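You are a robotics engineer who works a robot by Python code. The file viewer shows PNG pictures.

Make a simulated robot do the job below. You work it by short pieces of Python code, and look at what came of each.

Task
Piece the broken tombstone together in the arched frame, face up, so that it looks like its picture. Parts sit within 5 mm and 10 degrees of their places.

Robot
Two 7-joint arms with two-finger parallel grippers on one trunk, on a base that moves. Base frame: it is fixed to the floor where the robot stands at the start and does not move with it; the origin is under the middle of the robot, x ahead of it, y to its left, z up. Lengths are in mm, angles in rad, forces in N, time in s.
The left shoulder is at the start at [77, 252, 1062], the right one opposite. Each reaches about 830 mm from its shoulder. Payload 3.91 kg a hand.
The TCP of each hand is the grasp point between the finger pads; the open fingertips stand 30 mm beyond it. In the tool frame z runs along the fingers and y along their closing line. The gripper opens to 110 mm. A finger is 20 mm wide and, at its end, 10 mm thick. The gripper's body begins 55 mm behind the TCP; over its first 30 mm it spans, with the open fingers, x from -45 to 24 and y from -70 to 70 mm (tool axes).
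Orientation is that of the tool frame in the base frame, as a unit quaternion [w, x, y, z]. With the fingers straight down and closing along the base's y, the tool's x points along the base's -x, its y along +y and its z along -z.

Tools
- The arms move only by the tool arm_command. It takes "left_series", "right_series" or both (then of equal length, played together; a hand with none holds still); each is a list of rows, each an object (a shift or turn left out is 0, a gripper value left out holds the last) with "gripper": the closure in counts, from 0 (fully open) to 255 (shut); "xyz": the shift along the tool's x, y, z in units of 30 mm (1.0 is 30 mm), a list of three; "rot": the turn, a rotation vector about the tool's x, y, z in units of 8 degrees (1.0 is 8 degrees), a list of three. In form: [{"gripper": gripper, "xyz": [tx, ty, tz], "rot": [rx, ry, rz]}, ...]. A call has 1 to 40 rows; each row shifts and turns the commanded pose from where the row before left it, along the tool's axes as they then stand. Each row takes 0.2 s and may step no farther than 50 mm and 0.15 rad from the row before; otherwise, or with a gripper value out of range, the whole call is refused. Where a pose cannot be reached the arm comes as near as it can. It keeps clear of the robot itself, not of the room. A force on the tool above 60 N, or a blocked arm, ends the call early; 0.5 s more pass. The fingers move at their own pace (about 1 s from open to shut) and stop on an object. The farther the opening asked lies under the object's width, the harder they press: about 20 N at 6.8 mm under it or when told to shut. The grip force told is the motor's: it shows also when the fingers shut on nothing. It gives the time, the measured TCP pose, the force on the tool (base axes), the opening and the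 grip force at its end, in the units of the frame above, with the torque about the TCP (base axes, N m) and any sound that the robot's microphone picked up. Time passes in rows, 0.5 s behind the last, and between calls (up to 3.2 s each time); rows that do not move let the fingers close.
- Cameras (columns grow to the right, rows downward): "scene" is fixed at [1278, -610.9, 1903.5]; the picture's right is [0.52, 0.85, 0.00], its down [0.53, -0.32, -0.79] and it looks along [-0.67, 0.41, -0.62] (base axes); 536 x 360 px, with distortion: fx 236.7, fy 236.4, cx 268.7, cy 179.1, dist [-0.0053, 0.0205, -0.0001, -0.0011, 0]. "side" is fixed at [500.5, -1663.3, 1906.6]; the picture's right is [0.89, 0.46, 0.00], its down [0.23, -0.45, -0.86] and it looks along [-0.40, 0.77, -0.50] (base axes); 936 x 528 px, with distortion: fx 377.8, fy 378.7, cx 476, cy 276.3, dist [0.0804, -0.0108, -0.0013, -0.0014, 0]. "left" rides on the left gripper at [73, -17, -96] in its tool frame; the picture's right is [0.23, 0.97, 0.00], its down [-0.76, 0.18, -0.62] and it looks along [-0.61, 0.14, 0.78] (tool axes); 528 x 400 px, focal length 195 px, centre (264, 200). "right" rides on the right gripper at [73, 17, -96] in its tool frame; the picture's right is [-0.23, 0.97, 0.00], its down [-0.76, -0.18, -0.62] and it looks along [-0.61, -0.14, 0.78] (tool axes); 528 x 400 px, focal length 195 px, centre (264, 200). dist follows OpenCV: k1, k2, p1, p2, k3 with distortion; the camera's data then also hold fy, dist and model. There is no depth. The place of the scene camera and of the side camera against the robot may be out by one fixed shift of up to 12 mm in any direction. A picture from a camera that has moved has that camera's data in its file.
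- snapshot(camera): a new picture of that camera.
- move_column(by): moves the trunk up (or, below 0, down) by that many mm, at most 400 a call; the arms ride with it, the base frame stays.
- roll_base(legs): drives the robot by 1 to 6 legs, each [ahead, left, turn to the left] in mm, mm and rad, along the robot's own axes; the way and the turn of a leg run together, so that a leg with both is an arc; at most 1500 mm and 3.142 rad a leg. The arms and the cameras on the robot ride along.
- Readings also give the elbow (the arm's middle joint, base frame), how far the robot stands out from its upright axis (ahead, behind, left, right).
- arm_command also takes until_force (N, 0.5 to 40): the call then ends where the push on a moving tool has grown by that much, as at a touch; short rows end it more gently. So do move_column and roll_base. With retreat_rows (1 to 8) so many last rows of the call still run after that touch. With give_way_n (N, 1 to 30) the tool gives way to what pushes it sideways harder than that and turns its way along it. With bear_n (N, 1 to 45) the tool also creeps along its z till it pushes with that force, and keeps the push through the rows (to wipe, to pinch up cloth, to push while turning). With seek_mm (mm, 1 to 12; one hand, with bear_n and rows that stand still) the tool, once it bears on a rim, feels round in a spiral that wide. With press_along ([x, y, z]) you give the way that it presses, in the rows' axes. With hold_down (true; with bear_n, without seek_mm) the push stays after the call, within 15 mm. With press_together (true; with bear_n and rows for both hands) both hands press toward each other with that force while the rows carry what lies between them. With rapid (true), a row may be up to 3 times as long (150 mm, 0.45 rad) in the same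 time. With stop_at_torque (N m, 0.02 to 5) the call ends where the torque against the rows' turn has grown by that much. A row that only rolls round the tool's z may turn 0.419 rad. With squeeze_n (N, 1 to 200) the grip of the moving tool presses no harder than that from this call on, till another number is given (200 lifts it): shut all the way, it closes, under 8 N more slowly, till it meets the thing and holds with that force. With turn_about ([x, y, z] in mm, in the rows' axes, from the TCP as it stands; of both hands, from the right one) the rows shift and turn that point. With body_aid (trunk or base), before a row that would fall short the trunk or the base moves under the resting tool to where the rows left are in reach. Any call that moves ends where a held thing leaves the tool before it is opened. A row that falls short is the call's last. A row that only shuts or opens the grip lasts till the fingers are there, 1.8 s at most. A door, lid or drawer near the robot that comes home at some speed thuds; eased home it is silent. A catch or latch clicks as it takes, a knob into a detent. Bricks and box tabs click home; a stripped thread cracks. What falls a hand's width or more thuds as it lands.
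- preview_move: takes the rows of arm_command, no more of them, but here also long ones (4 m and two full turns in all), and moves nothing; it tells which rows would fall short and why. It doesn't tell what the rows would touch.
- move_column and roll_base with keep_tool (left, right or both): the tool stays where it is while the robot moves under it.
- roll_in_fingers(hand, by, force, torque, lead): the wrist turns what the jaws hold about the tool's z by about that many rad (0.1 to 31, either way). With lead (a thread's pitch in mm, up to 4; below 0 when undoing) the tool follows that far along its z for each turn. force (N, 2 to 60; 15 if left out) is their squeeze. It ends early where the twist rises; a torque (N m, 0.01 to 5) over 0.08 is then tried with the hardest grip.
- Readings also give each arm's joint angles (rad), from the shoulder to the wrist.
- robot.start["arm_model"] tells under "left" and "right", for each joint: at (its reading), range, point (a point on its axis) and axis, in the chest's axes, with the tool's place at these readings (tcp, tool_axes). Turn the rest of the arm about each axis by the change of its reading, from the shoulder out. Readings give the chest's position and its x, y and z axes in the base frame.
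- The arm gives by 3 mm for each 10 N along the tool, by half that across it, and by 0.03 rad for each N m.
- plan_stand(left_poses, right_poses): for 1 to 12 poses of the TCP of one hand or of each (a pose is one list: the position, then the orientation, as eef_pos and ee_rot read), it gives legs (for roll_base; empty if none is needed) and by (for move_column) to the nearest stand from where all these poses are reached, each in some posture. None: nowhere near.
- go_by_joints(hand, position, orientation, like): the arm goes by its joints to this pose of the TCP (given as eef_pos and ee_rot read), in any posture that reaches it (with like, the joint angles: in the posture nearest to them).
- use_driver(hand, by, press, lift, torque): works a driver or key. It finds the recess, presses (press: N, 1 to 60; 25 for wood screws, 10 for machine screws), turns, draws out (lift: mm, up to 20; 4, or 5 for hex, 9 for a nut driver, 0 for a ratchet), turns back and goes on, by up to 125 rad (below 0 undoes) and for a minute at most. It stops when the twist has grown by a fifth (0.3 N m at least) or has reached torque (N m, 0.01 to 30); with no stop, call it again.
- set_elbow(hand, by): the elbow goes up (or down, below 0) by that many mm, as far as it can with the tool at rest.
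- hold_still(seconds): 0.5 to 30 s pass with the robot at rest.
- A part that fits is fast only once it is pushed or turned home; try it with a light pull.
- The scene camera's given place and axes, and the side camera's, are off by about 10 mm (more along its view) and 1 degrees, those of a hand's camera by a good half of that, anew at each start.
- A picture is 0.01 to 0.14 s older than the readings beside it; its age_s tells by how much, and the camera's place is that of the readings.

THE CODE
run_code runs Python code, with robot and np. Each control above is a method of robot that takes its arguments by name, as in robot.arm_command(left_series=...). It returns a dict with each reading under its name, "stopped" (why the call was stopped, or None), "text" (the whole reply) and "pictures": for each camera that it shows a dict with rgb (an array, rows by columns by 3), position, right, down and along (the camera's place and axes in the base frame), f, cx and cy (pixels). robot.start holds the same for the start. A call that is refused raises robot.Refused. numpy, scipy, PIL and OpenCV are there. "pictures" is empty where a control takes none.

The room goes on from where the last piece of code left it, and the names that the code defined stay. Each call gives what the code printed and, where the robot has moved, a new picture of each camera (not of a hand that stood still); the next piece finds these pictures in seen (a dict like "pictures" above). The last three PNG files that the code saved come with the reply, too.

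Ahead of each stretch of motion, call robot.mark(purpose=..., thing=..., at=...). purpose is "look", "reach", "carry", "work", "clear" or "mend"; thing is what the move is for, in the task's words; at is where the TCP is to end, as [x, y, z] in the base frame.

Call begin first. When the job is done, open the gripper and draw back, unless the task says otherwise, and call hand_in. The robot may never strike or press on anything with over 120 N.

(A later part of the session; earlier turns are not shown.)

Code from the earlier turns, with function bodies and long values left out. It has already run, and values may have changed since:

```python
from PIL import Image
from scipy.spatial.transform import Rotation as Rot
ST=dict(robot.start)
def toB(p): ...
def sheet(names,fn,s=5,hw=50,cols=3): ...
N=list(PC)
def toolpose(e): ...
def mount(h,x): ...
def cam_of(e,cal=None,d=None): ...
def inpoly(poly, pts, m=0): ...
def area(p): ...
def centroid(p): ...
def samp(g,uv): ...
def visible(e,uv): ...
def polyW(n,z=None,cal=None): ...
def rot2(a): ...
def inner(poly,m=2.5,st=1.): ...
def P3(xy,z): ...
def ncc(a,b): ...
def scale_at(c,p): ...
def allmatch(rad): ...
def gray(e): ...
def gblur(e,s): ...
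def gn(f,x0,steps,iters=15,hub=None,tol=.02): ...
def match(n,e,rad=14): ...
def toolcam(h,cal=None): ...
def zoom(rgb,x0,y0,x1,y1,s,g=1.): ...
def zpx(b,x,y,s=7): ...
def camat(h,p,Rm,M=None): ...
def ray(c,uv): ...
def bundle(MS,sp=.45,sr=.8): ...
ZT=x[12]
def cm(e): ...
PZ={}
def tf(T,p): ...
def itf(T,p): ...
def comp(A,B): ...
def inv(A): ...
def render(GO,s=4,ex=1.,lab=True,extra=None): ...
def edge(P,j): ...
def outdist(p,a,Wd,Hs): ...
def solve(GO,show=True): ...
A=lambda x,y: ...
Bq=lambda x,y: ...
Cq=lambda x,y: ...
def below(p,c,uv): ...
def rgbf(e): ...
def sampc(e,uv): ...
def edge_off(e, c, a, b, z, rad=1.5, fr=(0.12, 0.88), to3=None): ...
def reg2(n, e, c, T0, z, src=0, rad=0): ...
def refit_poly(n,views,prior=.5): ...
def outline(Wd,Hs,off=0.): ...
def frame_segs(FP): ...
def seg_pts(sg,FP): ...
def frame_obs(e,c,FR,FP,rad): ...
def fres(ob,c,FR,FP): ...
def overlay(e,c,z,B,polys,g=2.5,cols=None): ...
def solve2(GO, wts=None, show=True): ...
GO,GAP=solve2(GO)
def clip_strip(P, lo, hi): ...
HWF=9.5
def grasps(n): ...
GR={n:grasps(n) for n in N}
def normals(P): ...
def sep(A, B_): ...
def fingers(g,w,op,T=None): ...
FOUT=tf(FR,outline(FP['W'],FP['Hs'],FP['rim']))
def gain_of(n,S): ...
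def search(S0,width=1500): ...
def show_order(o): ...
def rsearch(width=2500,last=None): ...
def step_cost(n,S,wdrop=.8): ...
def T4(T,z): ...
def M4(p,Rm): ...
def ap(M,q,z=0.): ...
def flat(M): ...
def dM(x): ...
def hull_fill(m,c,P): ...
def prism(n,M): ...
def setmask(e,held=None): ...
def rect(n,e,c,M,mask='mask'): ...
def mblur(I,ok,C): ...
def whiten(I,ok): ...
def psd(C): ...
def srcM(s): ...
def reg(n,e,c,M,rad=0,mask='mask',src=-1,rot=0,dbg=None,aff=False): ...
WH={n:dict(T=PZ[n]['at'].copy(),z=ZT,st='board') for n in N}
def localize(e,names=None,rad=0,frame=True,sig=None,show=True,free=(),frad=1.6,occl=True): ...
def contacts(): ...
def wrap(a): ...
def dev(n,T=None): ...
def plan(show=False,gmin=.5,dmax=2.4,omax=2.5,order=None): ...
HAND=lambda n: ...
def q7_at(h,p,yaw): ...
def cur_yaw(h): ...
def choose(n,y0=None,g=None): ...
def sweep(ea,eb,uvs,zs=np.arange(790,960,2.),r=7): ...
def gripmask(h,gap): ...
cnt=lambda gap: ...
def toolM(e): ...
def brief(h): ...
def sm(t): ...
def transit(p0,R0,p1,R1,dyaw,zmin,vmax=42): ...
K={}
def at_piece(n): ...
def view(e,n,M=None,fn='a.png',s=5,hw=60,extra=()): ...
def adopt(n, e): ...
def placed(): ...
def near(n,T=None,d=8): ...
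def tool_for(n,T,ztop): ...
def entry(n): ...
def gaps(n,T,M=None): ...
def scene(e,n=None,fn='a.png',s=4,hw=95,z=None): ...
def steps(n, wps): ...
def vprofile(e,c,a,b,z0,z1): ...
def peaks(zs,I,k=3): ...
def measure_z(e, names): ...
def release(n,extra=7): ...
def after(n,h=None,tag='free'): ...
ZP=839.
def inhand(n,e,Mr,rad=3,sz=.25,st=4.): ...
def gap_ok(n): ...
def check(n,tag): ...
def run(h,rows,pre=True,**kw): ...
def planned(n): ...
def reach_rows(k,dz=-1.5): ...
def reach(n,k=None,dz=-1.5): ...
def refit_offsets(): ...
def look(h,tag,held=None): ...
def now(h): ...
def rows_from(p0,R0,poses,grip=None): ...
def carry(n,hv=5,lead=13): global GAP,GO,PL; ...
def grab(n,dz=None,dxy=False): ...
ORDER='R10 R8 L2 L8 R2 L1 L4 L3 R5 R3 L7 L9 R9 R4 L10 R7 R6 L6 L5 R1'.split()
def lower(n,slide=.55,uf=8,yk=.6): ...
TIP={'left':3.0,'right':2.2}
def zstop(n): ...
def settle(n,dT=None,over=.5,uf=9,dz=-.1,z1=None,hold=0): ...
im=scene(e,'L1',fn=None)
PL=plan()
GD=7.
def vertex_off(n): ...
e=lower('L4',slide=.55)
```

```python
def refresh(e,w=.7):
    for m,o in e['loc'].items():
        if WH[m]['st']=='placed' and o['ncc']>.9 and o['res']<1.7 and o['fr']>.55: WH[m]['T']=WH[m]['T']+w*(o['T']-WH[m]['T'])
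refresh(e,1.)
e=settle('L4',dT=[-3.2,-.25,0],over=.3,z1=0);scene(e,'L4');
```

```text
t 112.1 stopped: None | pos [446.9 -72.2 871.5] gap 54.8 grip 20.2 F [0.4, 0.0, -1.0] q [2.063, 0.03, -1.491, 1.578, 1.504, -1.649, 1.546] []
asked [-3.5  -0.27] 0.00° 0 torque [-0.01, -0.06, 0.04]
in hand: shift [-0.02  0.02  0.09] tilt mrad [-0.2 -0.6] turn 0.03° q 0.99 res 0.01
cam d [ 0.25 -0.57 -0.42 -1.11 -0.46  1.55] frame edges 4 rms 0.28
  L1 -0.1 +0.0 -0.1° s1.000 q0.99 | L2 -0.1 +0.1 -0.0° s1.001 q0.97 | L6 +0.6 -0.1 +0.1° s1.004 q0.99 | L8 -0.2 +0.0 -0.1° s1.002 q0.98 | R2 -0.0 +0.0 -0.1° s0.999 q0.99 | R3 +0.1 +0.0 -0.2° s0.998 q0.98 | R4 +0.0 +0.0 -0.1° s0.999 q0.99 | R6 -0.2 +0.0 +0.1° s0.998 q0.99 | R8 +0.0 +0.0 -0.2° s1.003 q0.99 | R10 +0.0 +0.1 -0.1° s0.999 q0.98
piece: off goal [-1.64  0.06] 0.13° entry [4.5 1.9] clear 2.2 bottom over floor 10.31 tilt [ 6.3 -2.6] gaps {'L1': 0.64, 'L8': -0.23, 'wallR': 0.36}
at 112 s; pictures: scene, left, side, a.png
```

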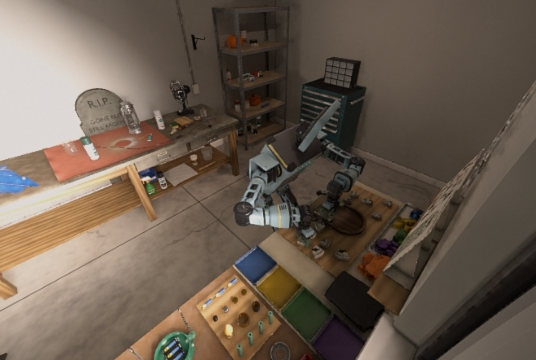

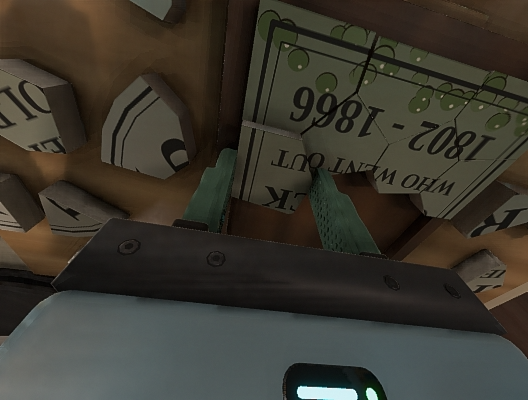

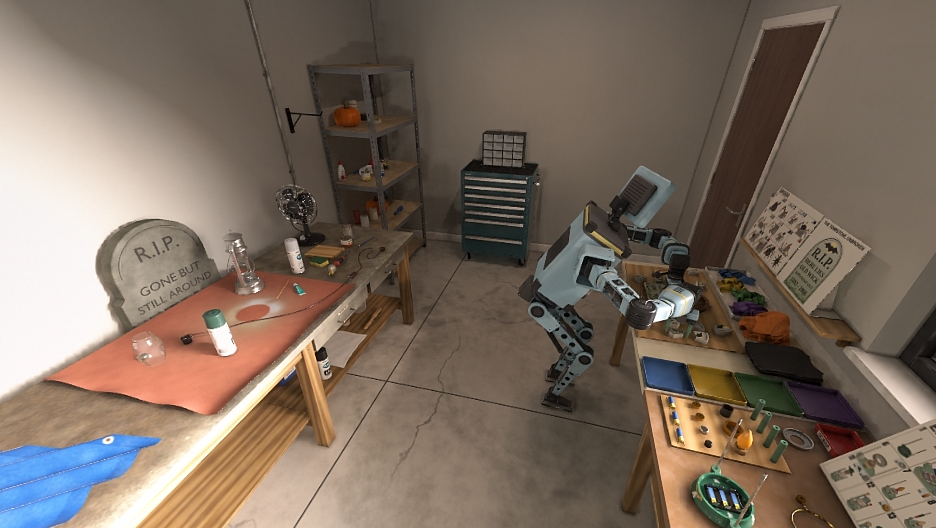

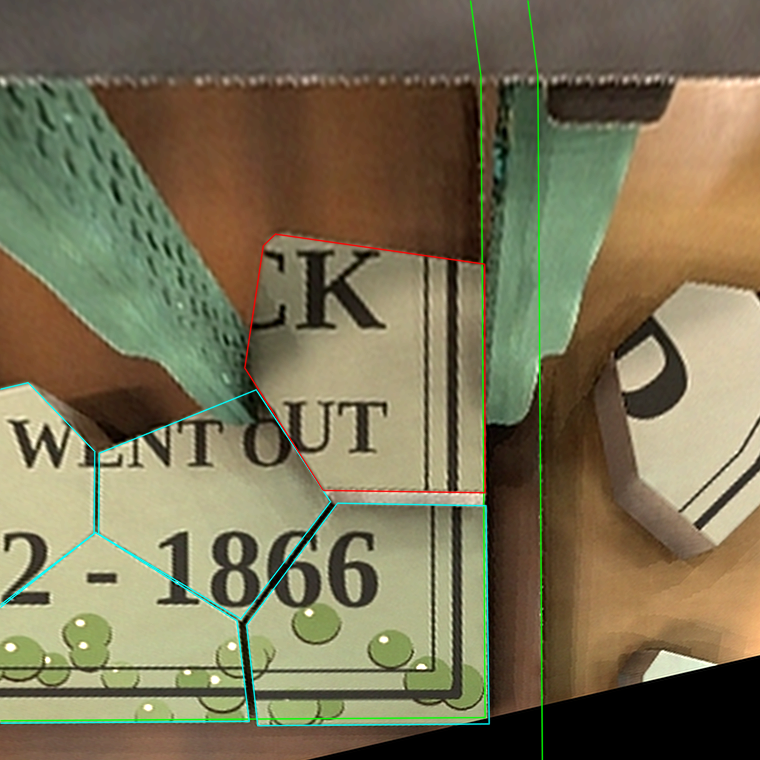

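```python
e=release('L4');scene(e,'L4')
def grasps(n):
    P=PZ[n]['poly'];G=[]
    for j in range(len(P)):
        a,b=edge(P,j);Ln=np.linalg.norm(b-a)
        if Ln<13: continue
        ang=np.arctan2(*(b-a)[::-1]);Q=P@rot2(ang);x0,x1,y0=Q[j,0],Q[(j+1)%len(P),0],Q[j,1];k=Q[:,1].argmax();xv=Q[k,0]
        for s in np.arange(-14,14.1,1.):
            f0,f1=max(x0,s-HWF),min(x1,s+HWF)
            if f1-f0<11: continue
            C=clip_strip(Q,s-HWF,s+HWF);top=C[C[:,1].argmax()]
            if abs(xv-s)<=HWF-3 and min(xv-f0,f1-xv)>=3:
                mg=min(xv-f0,f1-xv,HWF-abs(xv-s));typ='A';pen=max(0,7-mg)*.12+max(0,abs(s)-6)*.03+max(0,abs(xv)-6)*.04
            else:
                tops=[clip_strip(Q,x-.01,x+.01) for x in(s-HWF,s+HWF)]
                if min(len(t) for t in tops)==0 or f1-f0<17: continue
                hs=[t[:,1].max() for t in tops]
                if top[1]-max(hs)>.3: continue
                sl=abs(np.degrees(np.arctan((hs[1]-hs[0])/(2*HWF))))
                if sl>16: continue
                typ='B%.0f'%sl;pen=max(0,sl-3)*.09+max(0,abs(s)-4)*.06+.1
            w=top[1]-y0;G.append(dict(j=j,s=s,typ=typ,pen=pen,w=w,g=np.r_[rot2(ang)@[s,y0+w/2],ang]))
    for g in G:
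        F=fingers(g['g'],g['w'],7,WH[n]['T'])
        g['pick']={m for m in N if m!=n and WH[m]['st']!='placed' and np.linalg.norm(WH[m]['T'][:2]-WH[n]['T'][:2])<140 and min(sep(f,tf(WH[m]['T'],PZ[m]['poly'])) for f in F)<3}
        g['fr']=min(sep(f,FOUT) for f in F)<3
        F=fingers(g['g'],g['w'],4,GO[n])
        g['block']={m for m in N if m!=n and np.linalg.norm(GO[m][:2]-GO[n][:2])<110 and min(sep(f,tf(GO[m],PZ[m]['poly'])) for f in F)<2}
    return G
for n in N:
    if WH[n]['st']!='placed': GR[n]=grasps(n)
show_order(ORDER)
for n in('L3','R3','R7','R9'):
    bs={}
    for g in GR[n]:
        if g['j'] not in bs or g['pen']<bs[g['j']]['pen']: bs[g['j']]=g
    print(n,[(j,g['typ'],int(g['s']),round(float(g['pen']),2),round(g['w']),g['block'],g['pick'],g['fr']) for j,g in bs.items()])
```

```text
t 113.7 stopped: None | pos [444.9 -71.  901.2] gap 61.6 grip 0.0 F [0.0, -0.2, -0.1] q [2.121, 0.03, -1.463, 1.578, 1.56, -1.677, 1.552] []
cam d [-0.55  0.28 -0.26 -0.81 -0.2   0.1 ] frame edges 11 rms 0.34
  L1 -0.1 +0.0 -0.0° s1.000 q0.99 | L2 -0.1 +0.0 -0.0° s1.002 q0.97 | L4 +0.3 -0.3 +0.2° s1.006 q0.99 | L6 +0.5 +0.0 +0.1° s1.003 q0.99 | L8 -0.2 +0.0 -0.1° s1.001 q0.99 | R2 -0.1 +0.0 -0.1° s1.000 q0.99 | R3 +0.1 +0.0 -0.3° s0.997 q0.99 | R4 +0.1 +0.1 -0.1° s0.999 q0.99 | R6 +0.1 +0.0 +0.0° s1.004 q0.99 | R7 -0.1 +0.1 +0.3° s0.997 q0.98 | R8 -0.1 -0.0 -0.1° s1.004 q0.99 | R10 -0.1 +0.1 -0.1° s0.998 q0.98
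L4 from its place [-1.29 -0.41] 0.50° gaps {'L1': 1.14, 'L8': 0.15, 'wallR': 0.19} height {'L1': (838.9, array([-3., -2.])), 'L4': (839.9, array([0., 2.])), 'L8': (839.2, array([4., 2.]))}
R10 cost 0.00 seat gain 0.71 A 4 -5.0 pen 0.00 []
R8 cost 0.27 seat gain 0.60 A 0 -6.0 pen 0.18 ['R10']
L2 cost 0.00 seat gain 0.69 A 0 -5.0 pen 0.00 ['R10']
L8 cost 1.44 seat gain 0.04 A 2 0.0 pen 0.00 ['L2']
R2 cost 1.19 drop gain 0.34 A 0 1.0 pen 0.00 ['R8', 'R10', 'L2']
L1 cost 1.29 drop gain 0.31 A 0 -5.0 pen 0.00 ['R2', 'L2', 'L8']
L4 cost 1.42 drop gain 0.27 A 1 -4.0 pen 0.00 ['L1', 'L8']
L3 cost 1.32 drop gain 0.63 A 3 -9.0 pen 0.35 ['L4']
R5 cost 0.89 drop gain 0.42 A 1 3.0 pen 0.00 ['L4', 'R2', 'L1']
R3 cost 0.80 drop gain 0.51 A 5 -5.0 pen 0.00 ['L3']
L7 cost 0.80 drop gain 0.73 A 0 -1.0 pen 0.00 ['L3', 'R3']
L9 cost 0.81 drop gain 0.51 A 0 4.0 pen 0.01 ['L7', 'R5']
R9 cost 0.22 seat gain 0.42 A 0 -6.0 pen 0.09 ['R3']
R4 cost 1.85 drop gain 0.15 A 0 -3.0 pen 0.00 ['L9', 'R5', 'R8', 'R2']
L10 cost 1.49 drop gain 0.25 A 4 3.0 pen 0.00 ['R4', 'R8']
R7 cost 0.69 seat gain 0.48 B4 0 -8.0 pen 0.46 ['R9']
R6 cost 1.01 drop gain 0.39 A 0 -6.0 pen 0.00 ['R7']
L6 cost 1.08 drop gain 0.37 A 4 -3.0 pen 0.00 ['R6', 'L10']
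L5 cost 2.16 drop gain 0.16 A 3 8.0 pen 0.22 ['L6', 'R4', 'L9']
R1 cost 0.80 drop gain -0.80 A 2 3.0 pen 0.00 ['R7', 'R9', 'L6', 'L5', 'L7', 'R3']
L3 [(1, 'A', 10, 0.37, 65, {'L4', 'R3'}, set(), np.False_), (3, 'A', -9, 0.35, 65, {'L4', 'R3'}, set(), np.False_)]
R3 [(1, 'A', 7, 0.17, 72, {'L7', 'R9', 'L3'}, set(), np.False_), (2, 'A', -11, 0.84, 57, {'L7', 'R1'}, set(), np.True_), (3, 'A', -6, 0.0, 56, {'L7', 'R1'}, set(), np.True_), (5, 'A', -5, 0.0, 69, {'R9', 'L3'}, set(), np.False_), (6, 'B11', 6, 0.98, 58, {'L7', 'R1'}, set(), np.False_)]
R7 [(0, 'B4', -8, 0.46, 54, {'R1'}, set(), np.False_), (1, 'A', 7, 0.16, 63, {'R6', 'R9'}, set(), np.False_), (4, 'B4', 9, 0.51, 54, {'R1'}, set(), np.False_), (5, 'A', -8, 0.22, 63, {'R6', 'R9'}, set(), np.False_)]
R9 [(0, 'A', -6, 0.09, 48, {'R1'}, set(), np.False_), (1, 'A', -6, 0.0, 69, {'R7', 'R1', 'R3'}, set(), np.False_), (3, 'B1', -4, 0.1, 48, {'R1'}, set(), np.False_), (4, 'B13', 11, 1.46, 49, {'R1'}, set(), np.False_), (6, 'A', 2, 0.0, 69, {'R7', 'R3'}, set(), np.False_)]
at 114 s; pictures: scene, left, side, a.png
```

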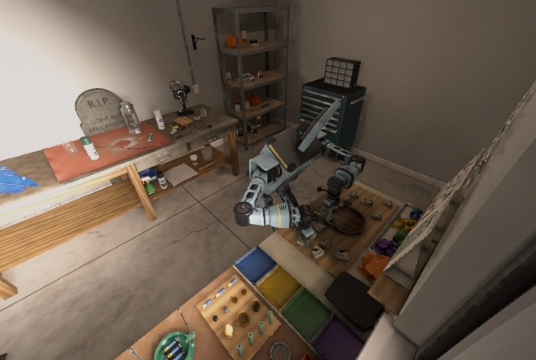

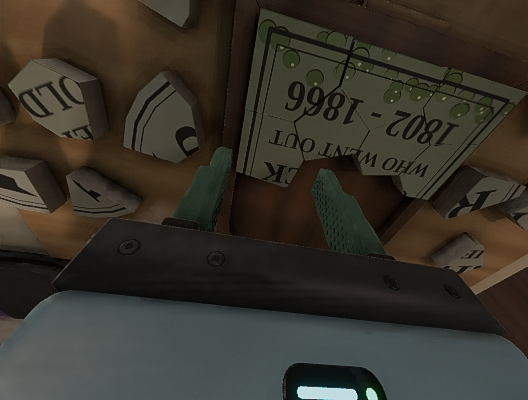

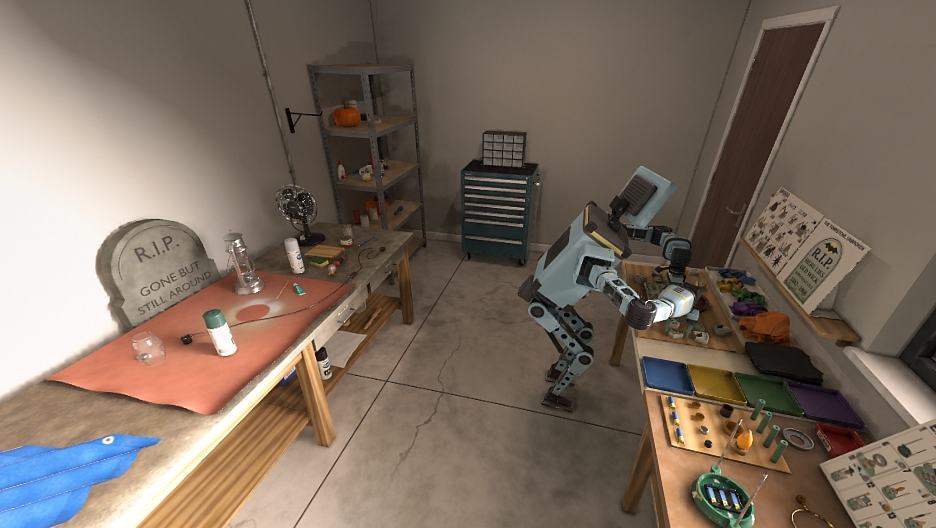

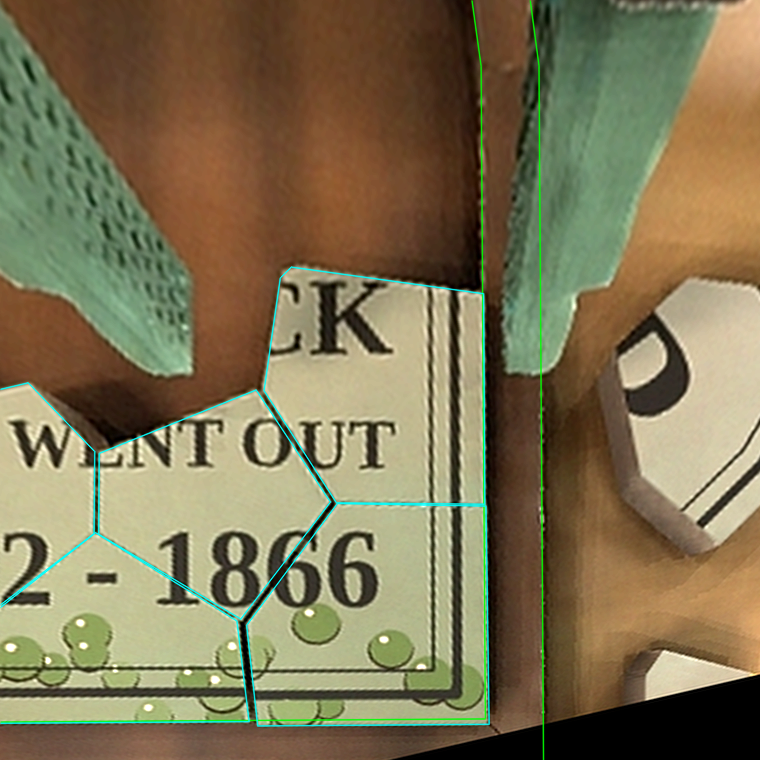

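```python
def rescale_src(n,s):
    e,T,z=PZ[n]['src'][-1];M=T4(T,z)@np.diag([s,s,1,1]);PZ[n]['src'][-1]=(e,M,z)
    v=PZ[n]['views'][-1];PZ[n]['views'][-1]=(v[0],v[1],v[2],v[3],(lambda M:lambda Q:ap(M,Q))(M))
    for i in range(2): PZ[n]['poly'],info=refit_poly(n,PZ[n]['views'])
rescale_src('L4',.995);rescale_src('R8',.996)
def at_piece(n):
    k=K[n];h=k['h'];e=look(h,n+'-open');loc=localize(e,free=(n,),rad=3)
    s=loc[n]['scale']
    if abs(s-1)>.002:
        # the piece's own size tells the camera's height better than the pose reading
        p,Rm=e['tp'];e['tp']=(p+e['d'][:3]+[0,0,(1/s-1)*118*.8],Rm);loc=localize(e,free=(n,),rad=2)
    WH[n]['T']=loc[n]['T'];M=toolM(e);rel=np.linalg.inv(M)@T4(comp(WH[n]['T'],k['g']['g']),ZT)
    a=np.degrees((np.arctan2(rel[1,0],rel[0,0])+np.pi/2)%np.pi-np.pi/2)
    print('grip point in tool axes',(rel[:3,3]-[0,0,30-GD]).round(2),'turn %.1f°'%a,'tilt',(M[:2,2]*1000).round(1),'tool',M[:3,3].round(1),'aim',k['p'].round(1))
    k['e0']=e;k['rel']=rel;vertex_off(n);return e
def grab(n,dz=None,dxy=False):
    k=K[n];h=k['h'];e0=k['e0'];adopt(n,e0);Mr=np.linalg.inv(toolM(e0))@T4(WH[n]['T'],ZT)
    rows=[];d=k['rel'][:3,3]-[0,0,30-GD];depth=GD-d[2]
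    if dz is None: dz=6.8-depth if depth<5.4 else 0
    if dz or dxy:
        d=np.array([d[0]*dxy,d[1]*dxy,dz]);rows=[{'xyz':[float(v) for v in d/30]}];Mr=M4(-d,np.eye(3))@Mr
    robot.mark(purpose='reach',thing='tombstone piece',at=toB(k['p']).tolist())
    run(h,rows+[{'gripper':255}],pre=False);k.pop('Mr0',None)
    e=look(h,n+'-shut');WH[n]['st']='held';setmask(e,(n,Mr));localize(e,frame=False)
    k['Mr']=k['Mr0']=inhand(n,e,Mr,sz=.4);setmask(e,(n,k['Mr']))
    M=toolM(e)@k['Mr'];print('piece top at',M[:3,3].round(2),'tilt',(M[:2,2]*1000).round(1),'width',round(k['g']['w'],1),'depth %.1f'%(30-k['Mr'][2,3]));return e
GO,GAP=solve2(GO);PL=plan(True)
e=reach('L3',dz=-.5);view(e,'L3');
```

```text
gap 1.03 rms 0.22
L3 shift [-0.8  0. ] 0.0° entry [1.2 1.7] clear 2.20
R5 shift [-0.3 -0.6] 0.0° entry [1.9 1. ] clear 2.20
R3 shift [ 0.  -0.1] -0.2° entry [0.  2.3] clear 2.20
L7 shift [ 0.  -0.8] 0.0° entry [-0.9  2.1] clear 2.20
L9 shift [-0.7 -1.9] 0.0° entry [1.4 2.9] clear 2.20
R9 shift [-0.2 -0.4] 0.0° entry [-1.2  3.5] clear 2.20
R4 shift [-0.5 -1. ] 0.2° entry [1.4 1.4] clear 2.20
L10 shift [-0.8  0. ] 0.0° entry [ 4.5 -1.9] clear 2.20
R7 shift [0.  0.2] 0.1° entry [-2.7  0.4] clear 2.20
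R6 shift [-0.8 -1.2] 0.1° entry [-2.6 -0. ] clear 2.20
L6 shift [-1.2  0.2] 0.1° entry [ 0.  -4.1] clear 2.20
L5 shift [-0.7  0. ] 0.0° entry [ 2.2 -2.1] clear 2.20
R1 shift [-0.3  0.1] -0.1° entry [0. 0.] clear 1.22
squeeze 0.0
L3 yaw -0.66 -> -1.37 A 3 -9.0 drop
t 116.6 stopped: None | pos [354.9 145.7 853.7] gap 78.5 grip 0.1 F [-0.6, 0.9, -0.1] q [2.004, 0.74, -1.484, 2.367, 1.499, -1.635, 0.958] []
cam d [-0.01  0.34  0.72  0.1  -0.11  0.11] frame edges 1 rms 0.05
  L3 +0.1 -0.0 -0.0° s0.998 q1.00 | L5 +0.0 -0.1 -0.0° s0.996 q0.99
grip point in tool axes [ 1.54 -0.99 -1.42] turn 0.2° tilt [ 0.2 -3.6] tool [355.5 147.3 852.6] aim [353.6 147.4 854.1]
contacts along the pads [[13.3, -14.3], [-1.1]]
at 117 s; pictures: scene, left, side, a.png
```

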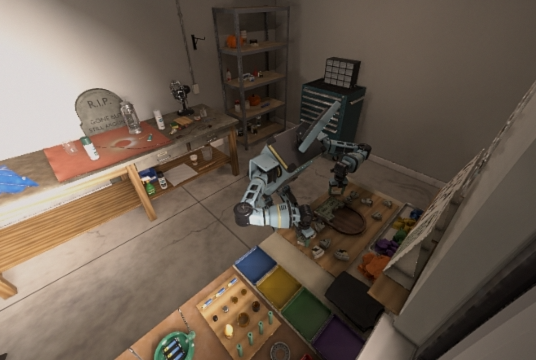

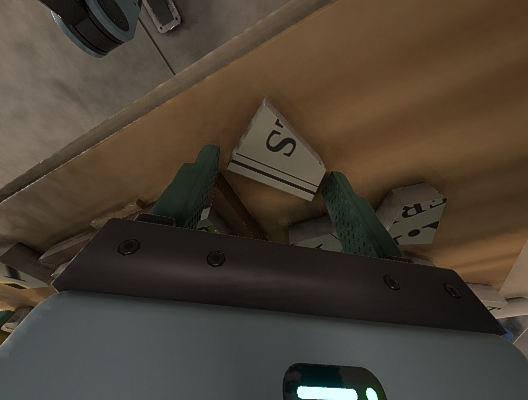

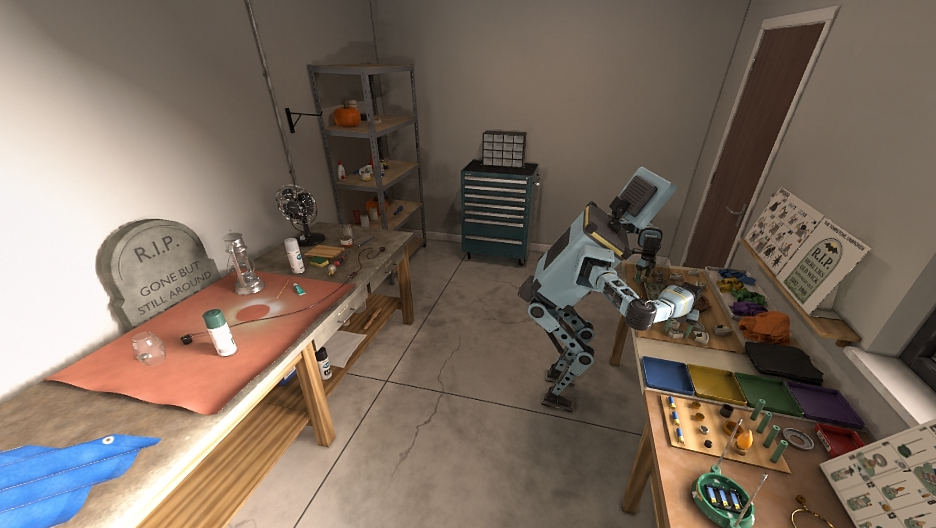

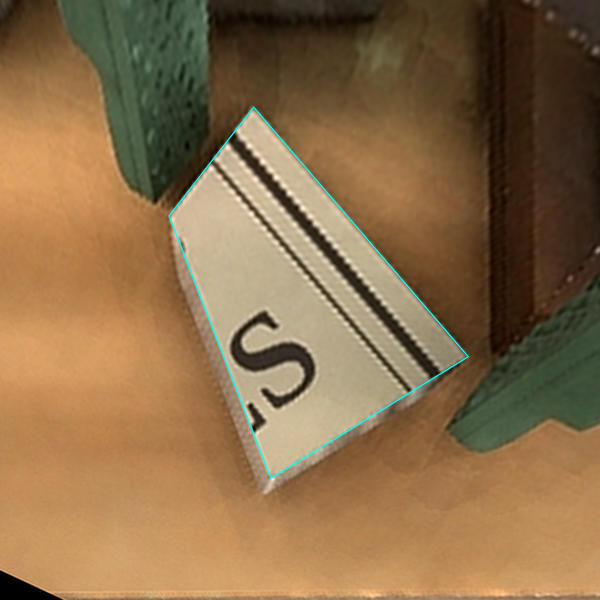

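```python
e=grab('L3',dz=-1.8);view(e,'L3',toolM(e)@K['L3']['Mr']);assert gap_ok('L3')
e=carry('L3',hv=5.5);scene(e,'L3',fn='b.png');print(gaps('L3',entry('L3')),gaps('L3',PL['L3']['T']))
```

```text
outline moved by [0.  0.1 0.  0.1]
t 117.8 stopped: None | pos [353.6 146.8 854.1] gap 63.5 grip 19.3 F [0.0, -0.6, -0.7] q [2.005, 0.742, -1.48, 2.368, 1.503, -1.637, 0.96] []
cam d [ 0.27 -0.66  0.21  0.02 -0.1  -0.19] frame edges 0 rms 0.00
  L5 -0.1 +0.2 -0.2° s0.996 q0.99
in hand: shift [1.15 0.2  0.58] tilt mrad [-0.9  0.8] turn 0.35° q 1.00 res 0.03
piece top at [347.6  154.96 830.84] tilt [ 0.2 -0.2] width 64.5 depth 7.2
t 121.1 stopped: None | pos [502.8 -93.9 889.9] gap 63.5 grip 20.3 F [0.4, -0.4, -1.4] q [2.108, -0.073, -1.471, 1.276, 1.518, -1.658, -0.028] []
in hand: shift [ 0.04 -0.05 -0.07] tilt mrad [-4.1  2.5] turn -0.14° q 0.99 res 0.04
cam d [ 0.51 -1.43  0.07 -0.25 -0.3  -0.55] frame edges 14 rms 0.25
  L1 -0.2 +0.2 +0.0° s1.003 q0.99 | L4 -0.0 +0.1 +0.0° s1.003 q0.99 | L8 -0.2 +0.1 +0.0° s1.003 q0.99 | R1 +0.2 -0.0 -0.0° s1.000 q0.99
piece: off goal [ 0.46 -0.79] -0.18° entry [1.2 1.7] clear 2.2 bottom over floor 28.04 tilt [6.3 1. ] gaps {'L4': 1.67, 'wallR': -0.33, 'arch': -0.2}
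{'L4': 2.15, 'wallR': 2.23, 'arch': 2.22} {'L4': 1.18, 'wallR': 0.57, 'arch': 0.74}
at 121 s; pictures: scene, left, side, a.png, b.png
```

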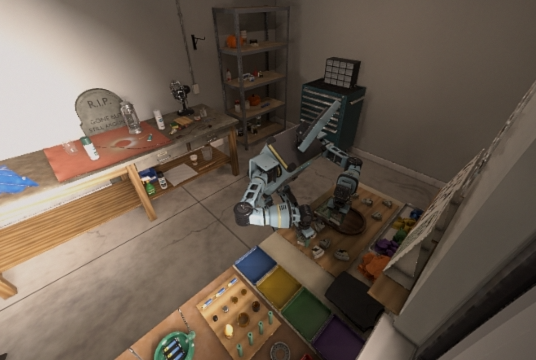

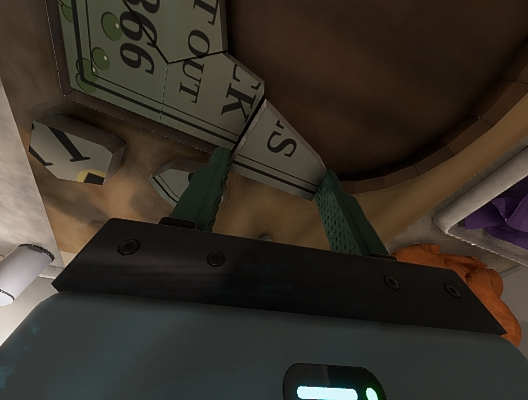

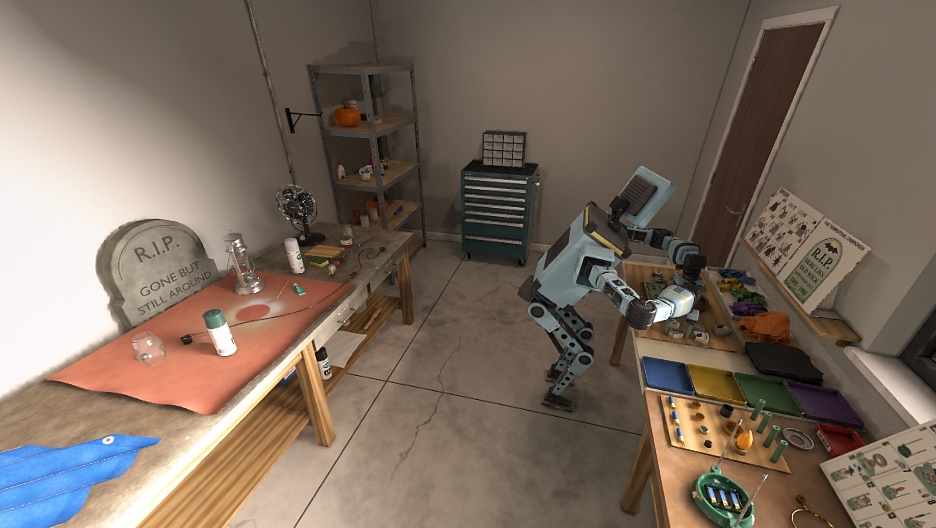

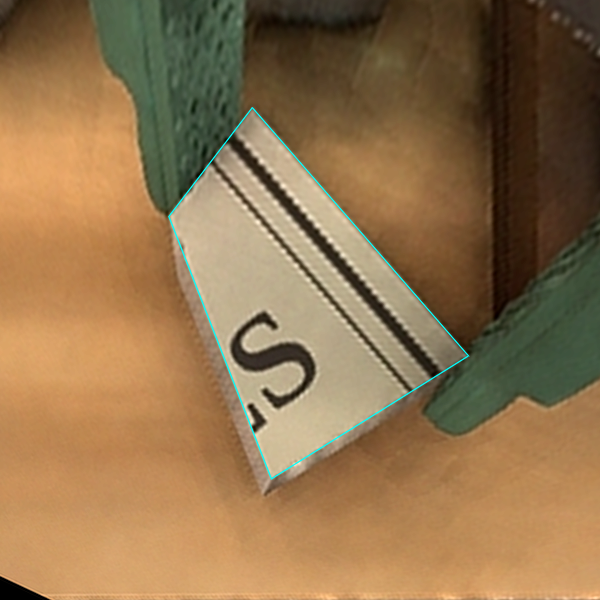

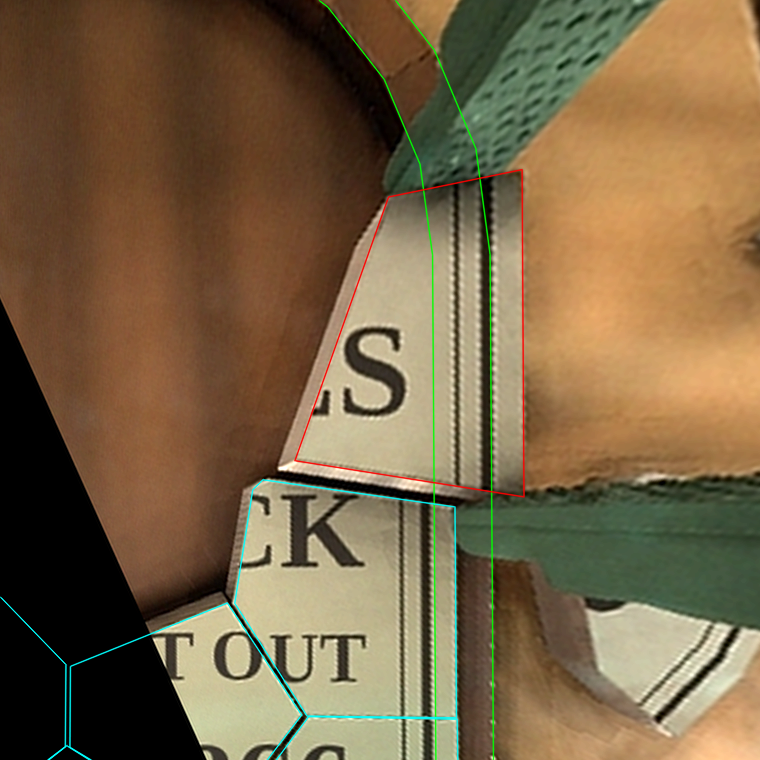

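```python
PL['L3']['T']=PL['L3']['T']+[-.5,0,0];PL['L3']['off']=np.array([1.7,1.9])
e=lower('L3',slide=.8);scene(e,'L3');
```

```text
t 123.0 stopped: None | pos [503.  -92.2 874. ] gap 63.5 grip 19.7 F [-0.1, 0.4, -0.1] q [2.086, -0.07, -1.489, 1.283, 1.494, -1.641, -0.026] []
aimed at [0.34 0.38] 11.2
in hand: shift [ 0.02 -0.05 -0.05] tilt mrad [-3.7  2.7] turn -0.16° q 0.99 res 0.02
cam d [ 0.4  -0.94  0.8  -0.35  0.15 -0.28] frame edges 12 rms 0.25
  L1 -0.2 +0.0 +0.0° s1.000 q0.99 | L4 -0.1 -0.0 +0.0° s1.002 q0.99 | L8 -0.2 -0.0 -0.0° s1.003 q0.99 | R1 +0.2 -0.0 -0.1° s0.999 q0.99
piece: off goal [1.12 0.54] -0.22° entry [1.7 1.9] clear 2.2 bottom over floor 12.73 tilt [-1.  -4.6] gaps {'L4': 1.63, 'wallR': 0.97, 'arch': 1.06}
at 123 s; pictures: scene, left, side, a.png
```

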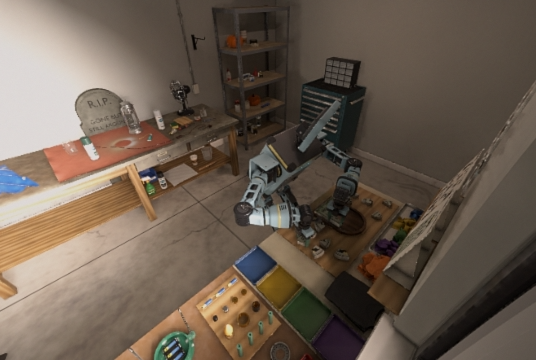

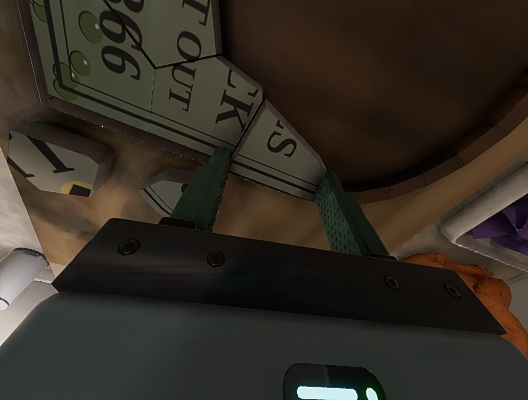

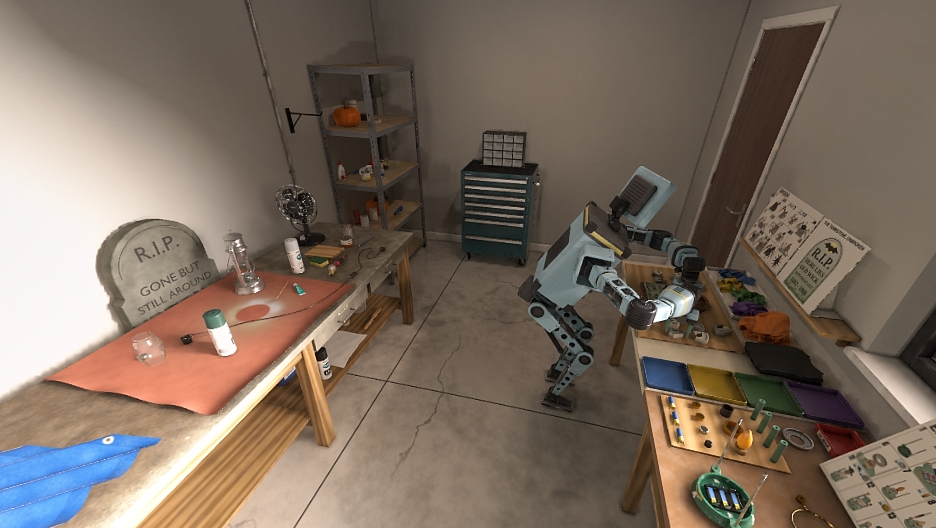

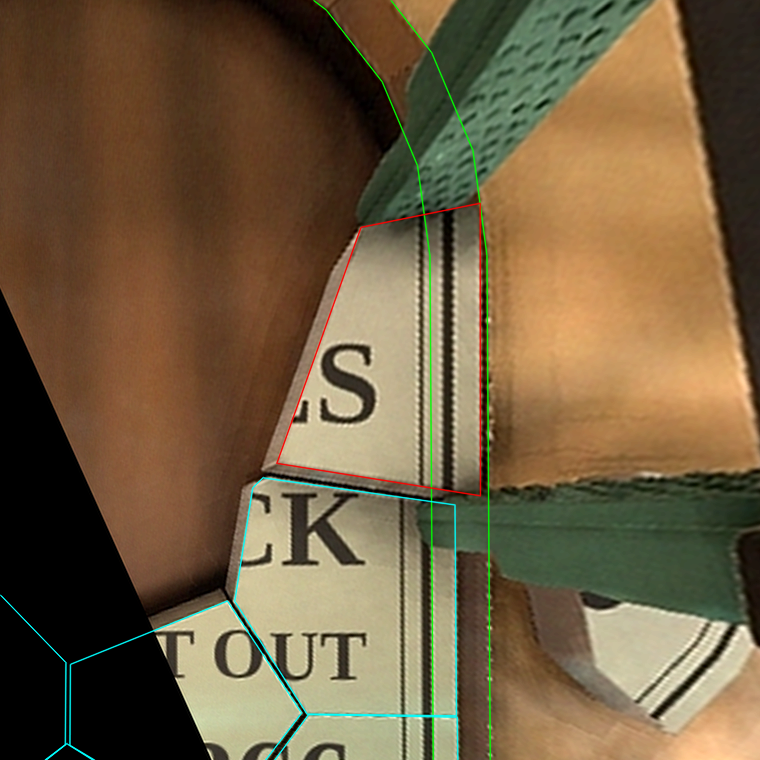

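```python
e=settle('L3',dT=[-1.0,0,0],over=0,z1=-2.3);scene(e,'L3');
```

```text
t 123.7 stopped: None | pos [501.9 -92.4 872.5] gap 63.5 grip 20.1 F [0.2, 1.0, -0.5] q [2.08, -0.072, -1.491, 1.283, 1.491, -1.639, -0.024] []
asked [-1.  0.] 0.00° -2.3 torque [0.01, -0.04, -0.02]
in hand: shift [ 0.03 -0.06 -0.07] tilt mrad [-3.8  2.8] turn -0.17° q 0.99 res 0.03
cam d [ 1.39 -0.3   0.44  0.16 -1.3  -0.36] frame edges 11 rms 0.27
  L1 -0.0 +0.1 -0.0° s1.002 q0.99 | L4 +0.1 -0.0 -0.0° s1.002 q0.99 | L8 -0.2 -0.0 -0.1° s1.005 q0.98 | R1 +0.0 -0.1 -0.1° s1.003 q0.99
piece: off goal [ 0.64 -0.34] -0.30° entry [1.7 1.9] clear 2.2 bottom over floor 10.31 tilt [ 1.7 -5.4] gaps {'L4': 1.25, 'wallR': 0.05, 'arch': 0.22}
at 124 s; pictures: scene, side, a.png
```

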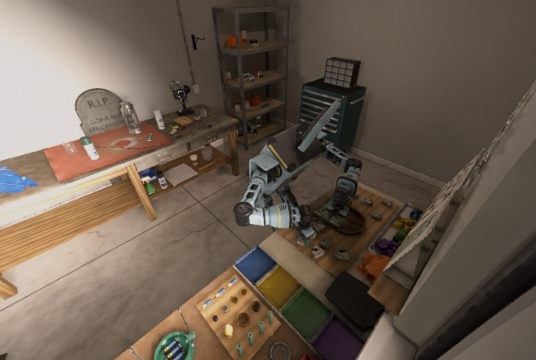

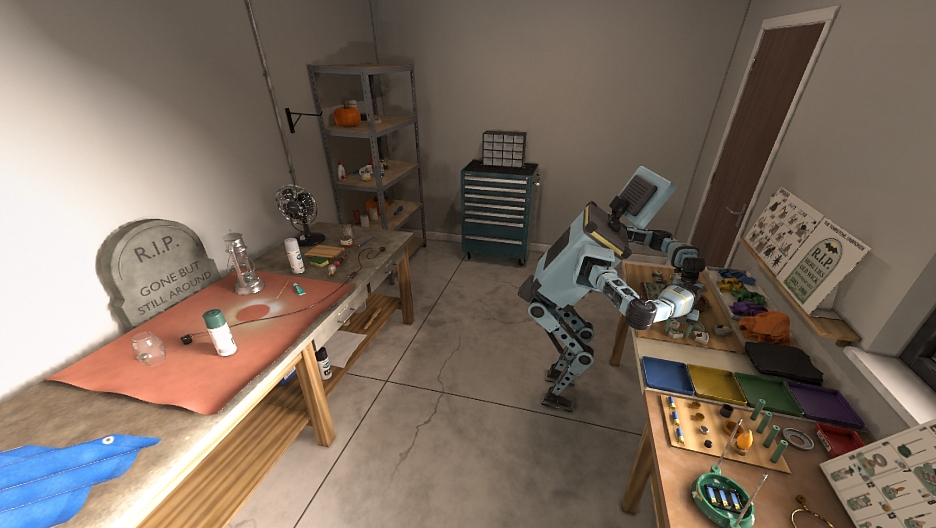

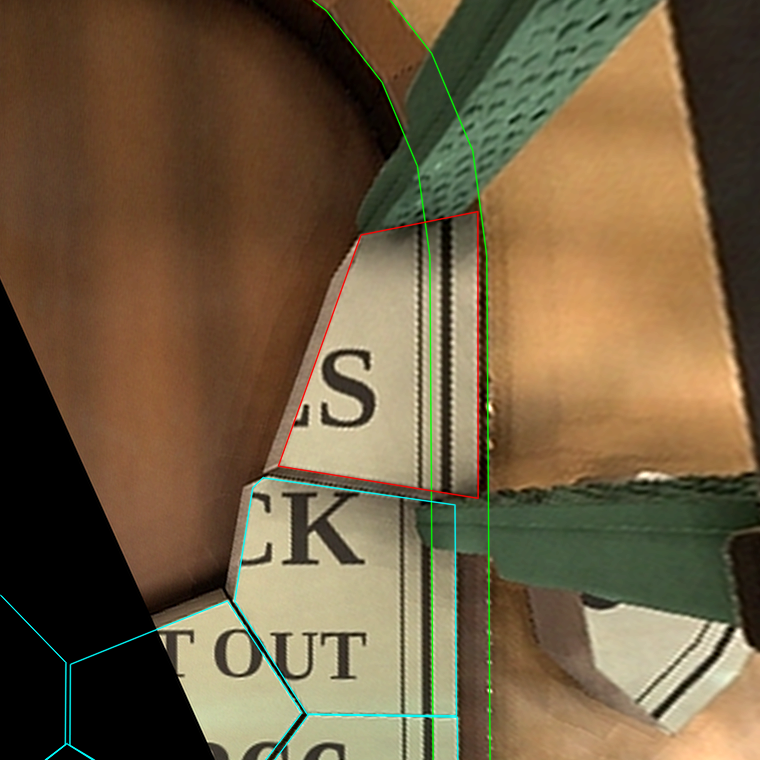

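```python
def flat_ok(e,n):
    z,t=measure_z(e,[n])[n];return abs(z-ZP)<1.3 and np.abs(t).max()<22
e=release('L3');im=scene(e,'L3',fn=None);PL=plan();Image.fromarray(im).save('a.png')
assert flat_ok(e,'L3')
e=reach('L7',planned('L7'),dz=0);Image.fromarray(np.hstack([im,view(e,'L7',fn=None,s=4,hw=95)])).save('a.png')
```

```text
t 125.2 stopped: None | pos [501.1 -91.4 899.6] gap 70.2 grip 0.1 F [-0.3, -0.2, 0.3] q [2.122, -0.065, -1.47, 1.297, 1.525, -1.662, -0.016] []
cam d [-0.16 -0.27  0.82 -0.22 -0.04 -0.63] frame edges 18 rms 0.35
  L1 -0.1 +0.1 +0.0° s1.003 q0.99 | L3 +0.7 -0.0 +0.4° s1.004 q1.00 | L4 +0.5 +0.4 +0.1° s1.002 q0.99 | L8 -0.2 +0.1 +0.0° s1.003 q0.99 | R1 +0.4 +0.1 -0.0° s0.999 q0.99
L3 from its place [ 0.01 -0.39] 0.06° gaps {'L4': 1.62, 'wallR': 0.22, 'arch': 0.27} height {'L3': (839.7, array([-3.,  3.])), 'L4': (839.5, array([-2., -5.]))}
L7 yaw -2.32 -> -2.57 A 0 -1.0 drop
t 128.4 stopped: None | pos [545.8 227.7 854. ] gap 64.5 grip 0.2 F [0.0, 0.5, 0.5] q [2.032, 0.742, -1.464, 1.677, 1.499, -1.616, -1.391] []
cam d [-0.37 -1.16  0.51 -0.16 -0.15 -0.27] frame edges 0 rms 0.00
  L7 +0.3 -0.2 -0.1° s1.001 q0.99 | L10 +0.1 +0.2 +0.2° s0.999 q0.99
grip point in tool axes [ 3.29  0.71 -0.47] turn 0.1° tilt [-6.2  0.6] tool [549.6 228.  853.6] aim [551.9 230.1 854.1]
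contacts along the pads [[1.3], [26.3, -31.8]]
at 128 s; pictures: scene, left, side, a.png
```

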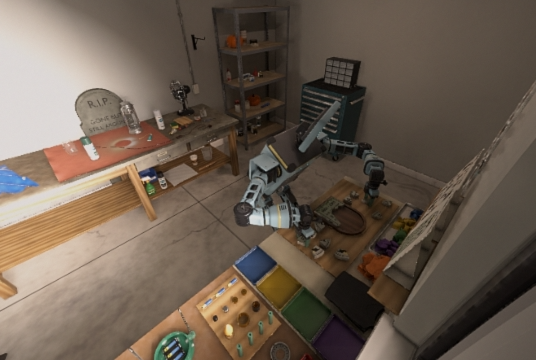

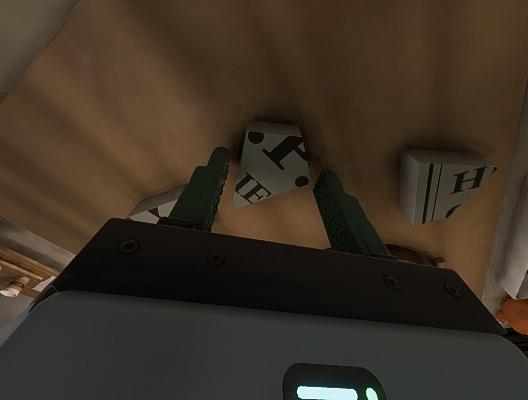

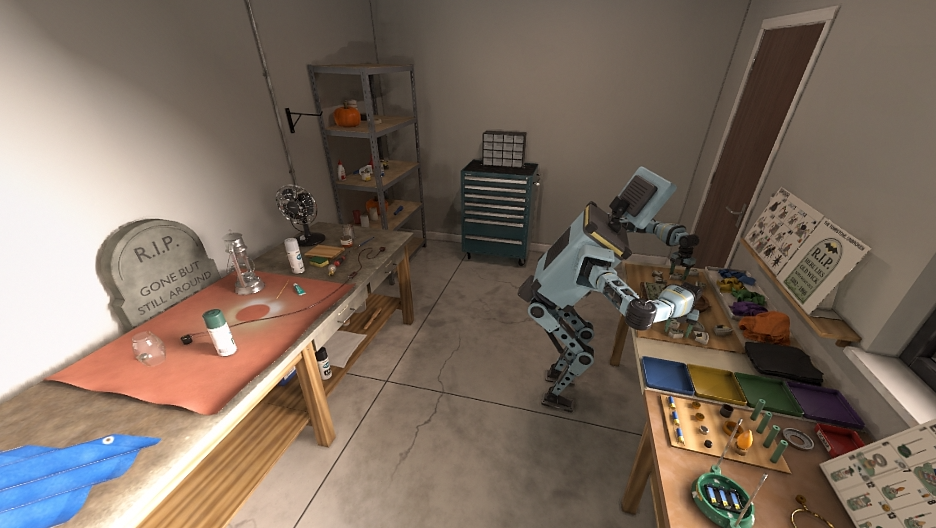

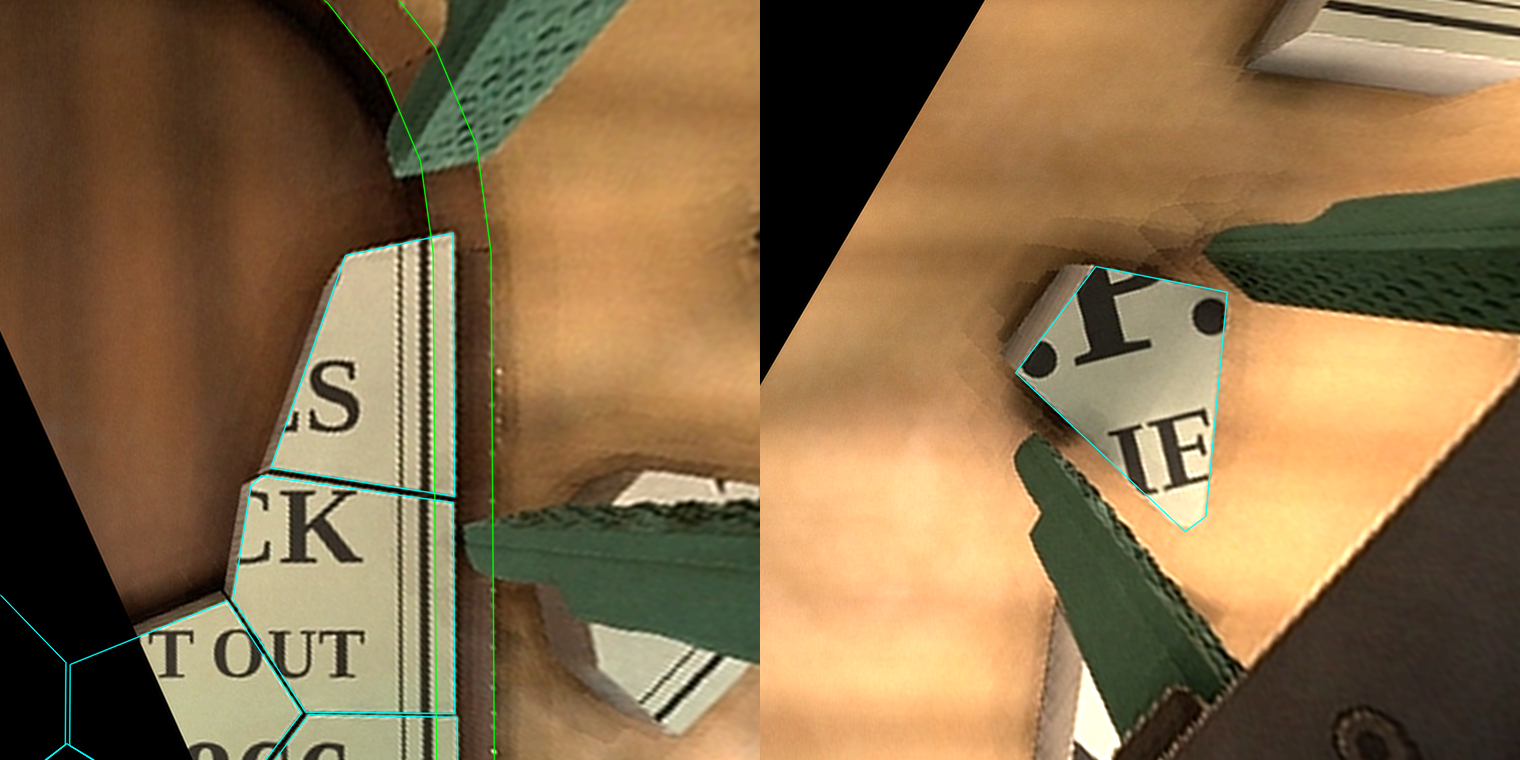

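```python
at_piece('R5');e=grab('R5');view(e,'R5',toolM(e)@K['R5']['Mr']);assert gap_ok('R5')
e=carry('R5',hv=6.5);scene(e,'R5',fn='b.png');print(gaps('R5',entry('R5')),gaps('R5',PL['R5']['T']))
```

```text
cam d [-0.89 -0.81  0.9   0.01 -0.08  0.11] frame edges 0 rms 0.00
  R4 +0.2 +0.1 -0.1° s1.000 q0.99 | R5 +0.0 +0.0 +0.0° s1.000 q0.99 | R7 -0.1 +0.1 +0.0° s1.000 q0.99
grip point in tool axes [-0.56  1.14 -1.75] turn 0.2° tilt [-0.1  0. ] tool [ 449.2 -323.1  852.3] aim [ 450.  -324.   853.1]
contacts along the pads [[-3.9, 26.2], [11.8, -12.6]]
outline moved by [0.  0.  0.1 0.2 0.2 0.1]
t 129.4 stopped: None | pos [ 447.9 -322.6  852.6] gap 53.9 grip 19.6 F [-0.2, 0.1, 0.9] q [2.018, 1.168, -1.477, 2.072, -1.62, 1.58, -0.419] ['left_mean force: [0.16, 0.01, -0.22]', 'right_mean force: [0.33, -0.12, 0.08]']
cam d [-0.87 -0.82  0.86  0.02 -0.08  0.11] frame edges 0 rms 0.00
  R4 +0.2 +0.1 -0.1° s1.000 q0.99 | R7 -0.1 +0.1 +0.0° s1.000 q0.99
in hand: shift [-0.61  0.16 -0.06] tilt mrad [-0.1  1.2] turn -0.13° q 0.99 res 0.01
piece top at [ 450.1  -321.84  831.04] tilt [ 1.4 -0.3] width 54.4 depth 8.7
t 133.5 stopped: None | pos [459.2 -16.8 889.9] gap 53.9 grip 20.1 F [0.0, -0.4, 0.0] q [2.128, 0.293, -1.504, 1.78, -1.567, 1.641, 1.677] []
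in hand: shift [0.08 0.17 0.21] tilt mrad [ 1.3 -0.6] turn -0.01° q 0.99 res 0.02
cam d [-0.    0.19 -0.28 -0.69 -0.2   0.73] frame edges 13 rms 0.24
  L2 -0.3 +0.0 -0.1° s1.000 q0.93 | L3 -0.3 -0.0 +0.1° s1.003 q1.00 | L4 -0.2 -0.0 +0.0° s1.001 q0.99 | L5 +0.3 +0.1 -0.1° s0.998 q0.98 | L6 +0.3 +0.1 -0.2° s1.004 q0.99 | R1 +0.3 +0.0 -0.1° s1.000 q0.99 | R2 -0.2 +0.1 +0.4° s0.994 q0.99 | R3 +0.3 +0.0 -0.0° s0.998 q0.99
piece: off goal [4.48 0.61] 0.04° entry [2.5 1.3] clear 2.2 bottom over floor 28.65 tilt [-3.1  5.5] gaps {'L1': 4.9, 'L3': 6.0, 'L4': 1.84, 'R2': 4.01}
{'L1': 3.34, 'L4': 2.16, 'R2': 2.18} {'L1': 0.49, 'L3': 5.45, 'L4': 0.45, 'R2': 1.35}
at 134 s; pictures: scene, right, side, a.png, b.png
```

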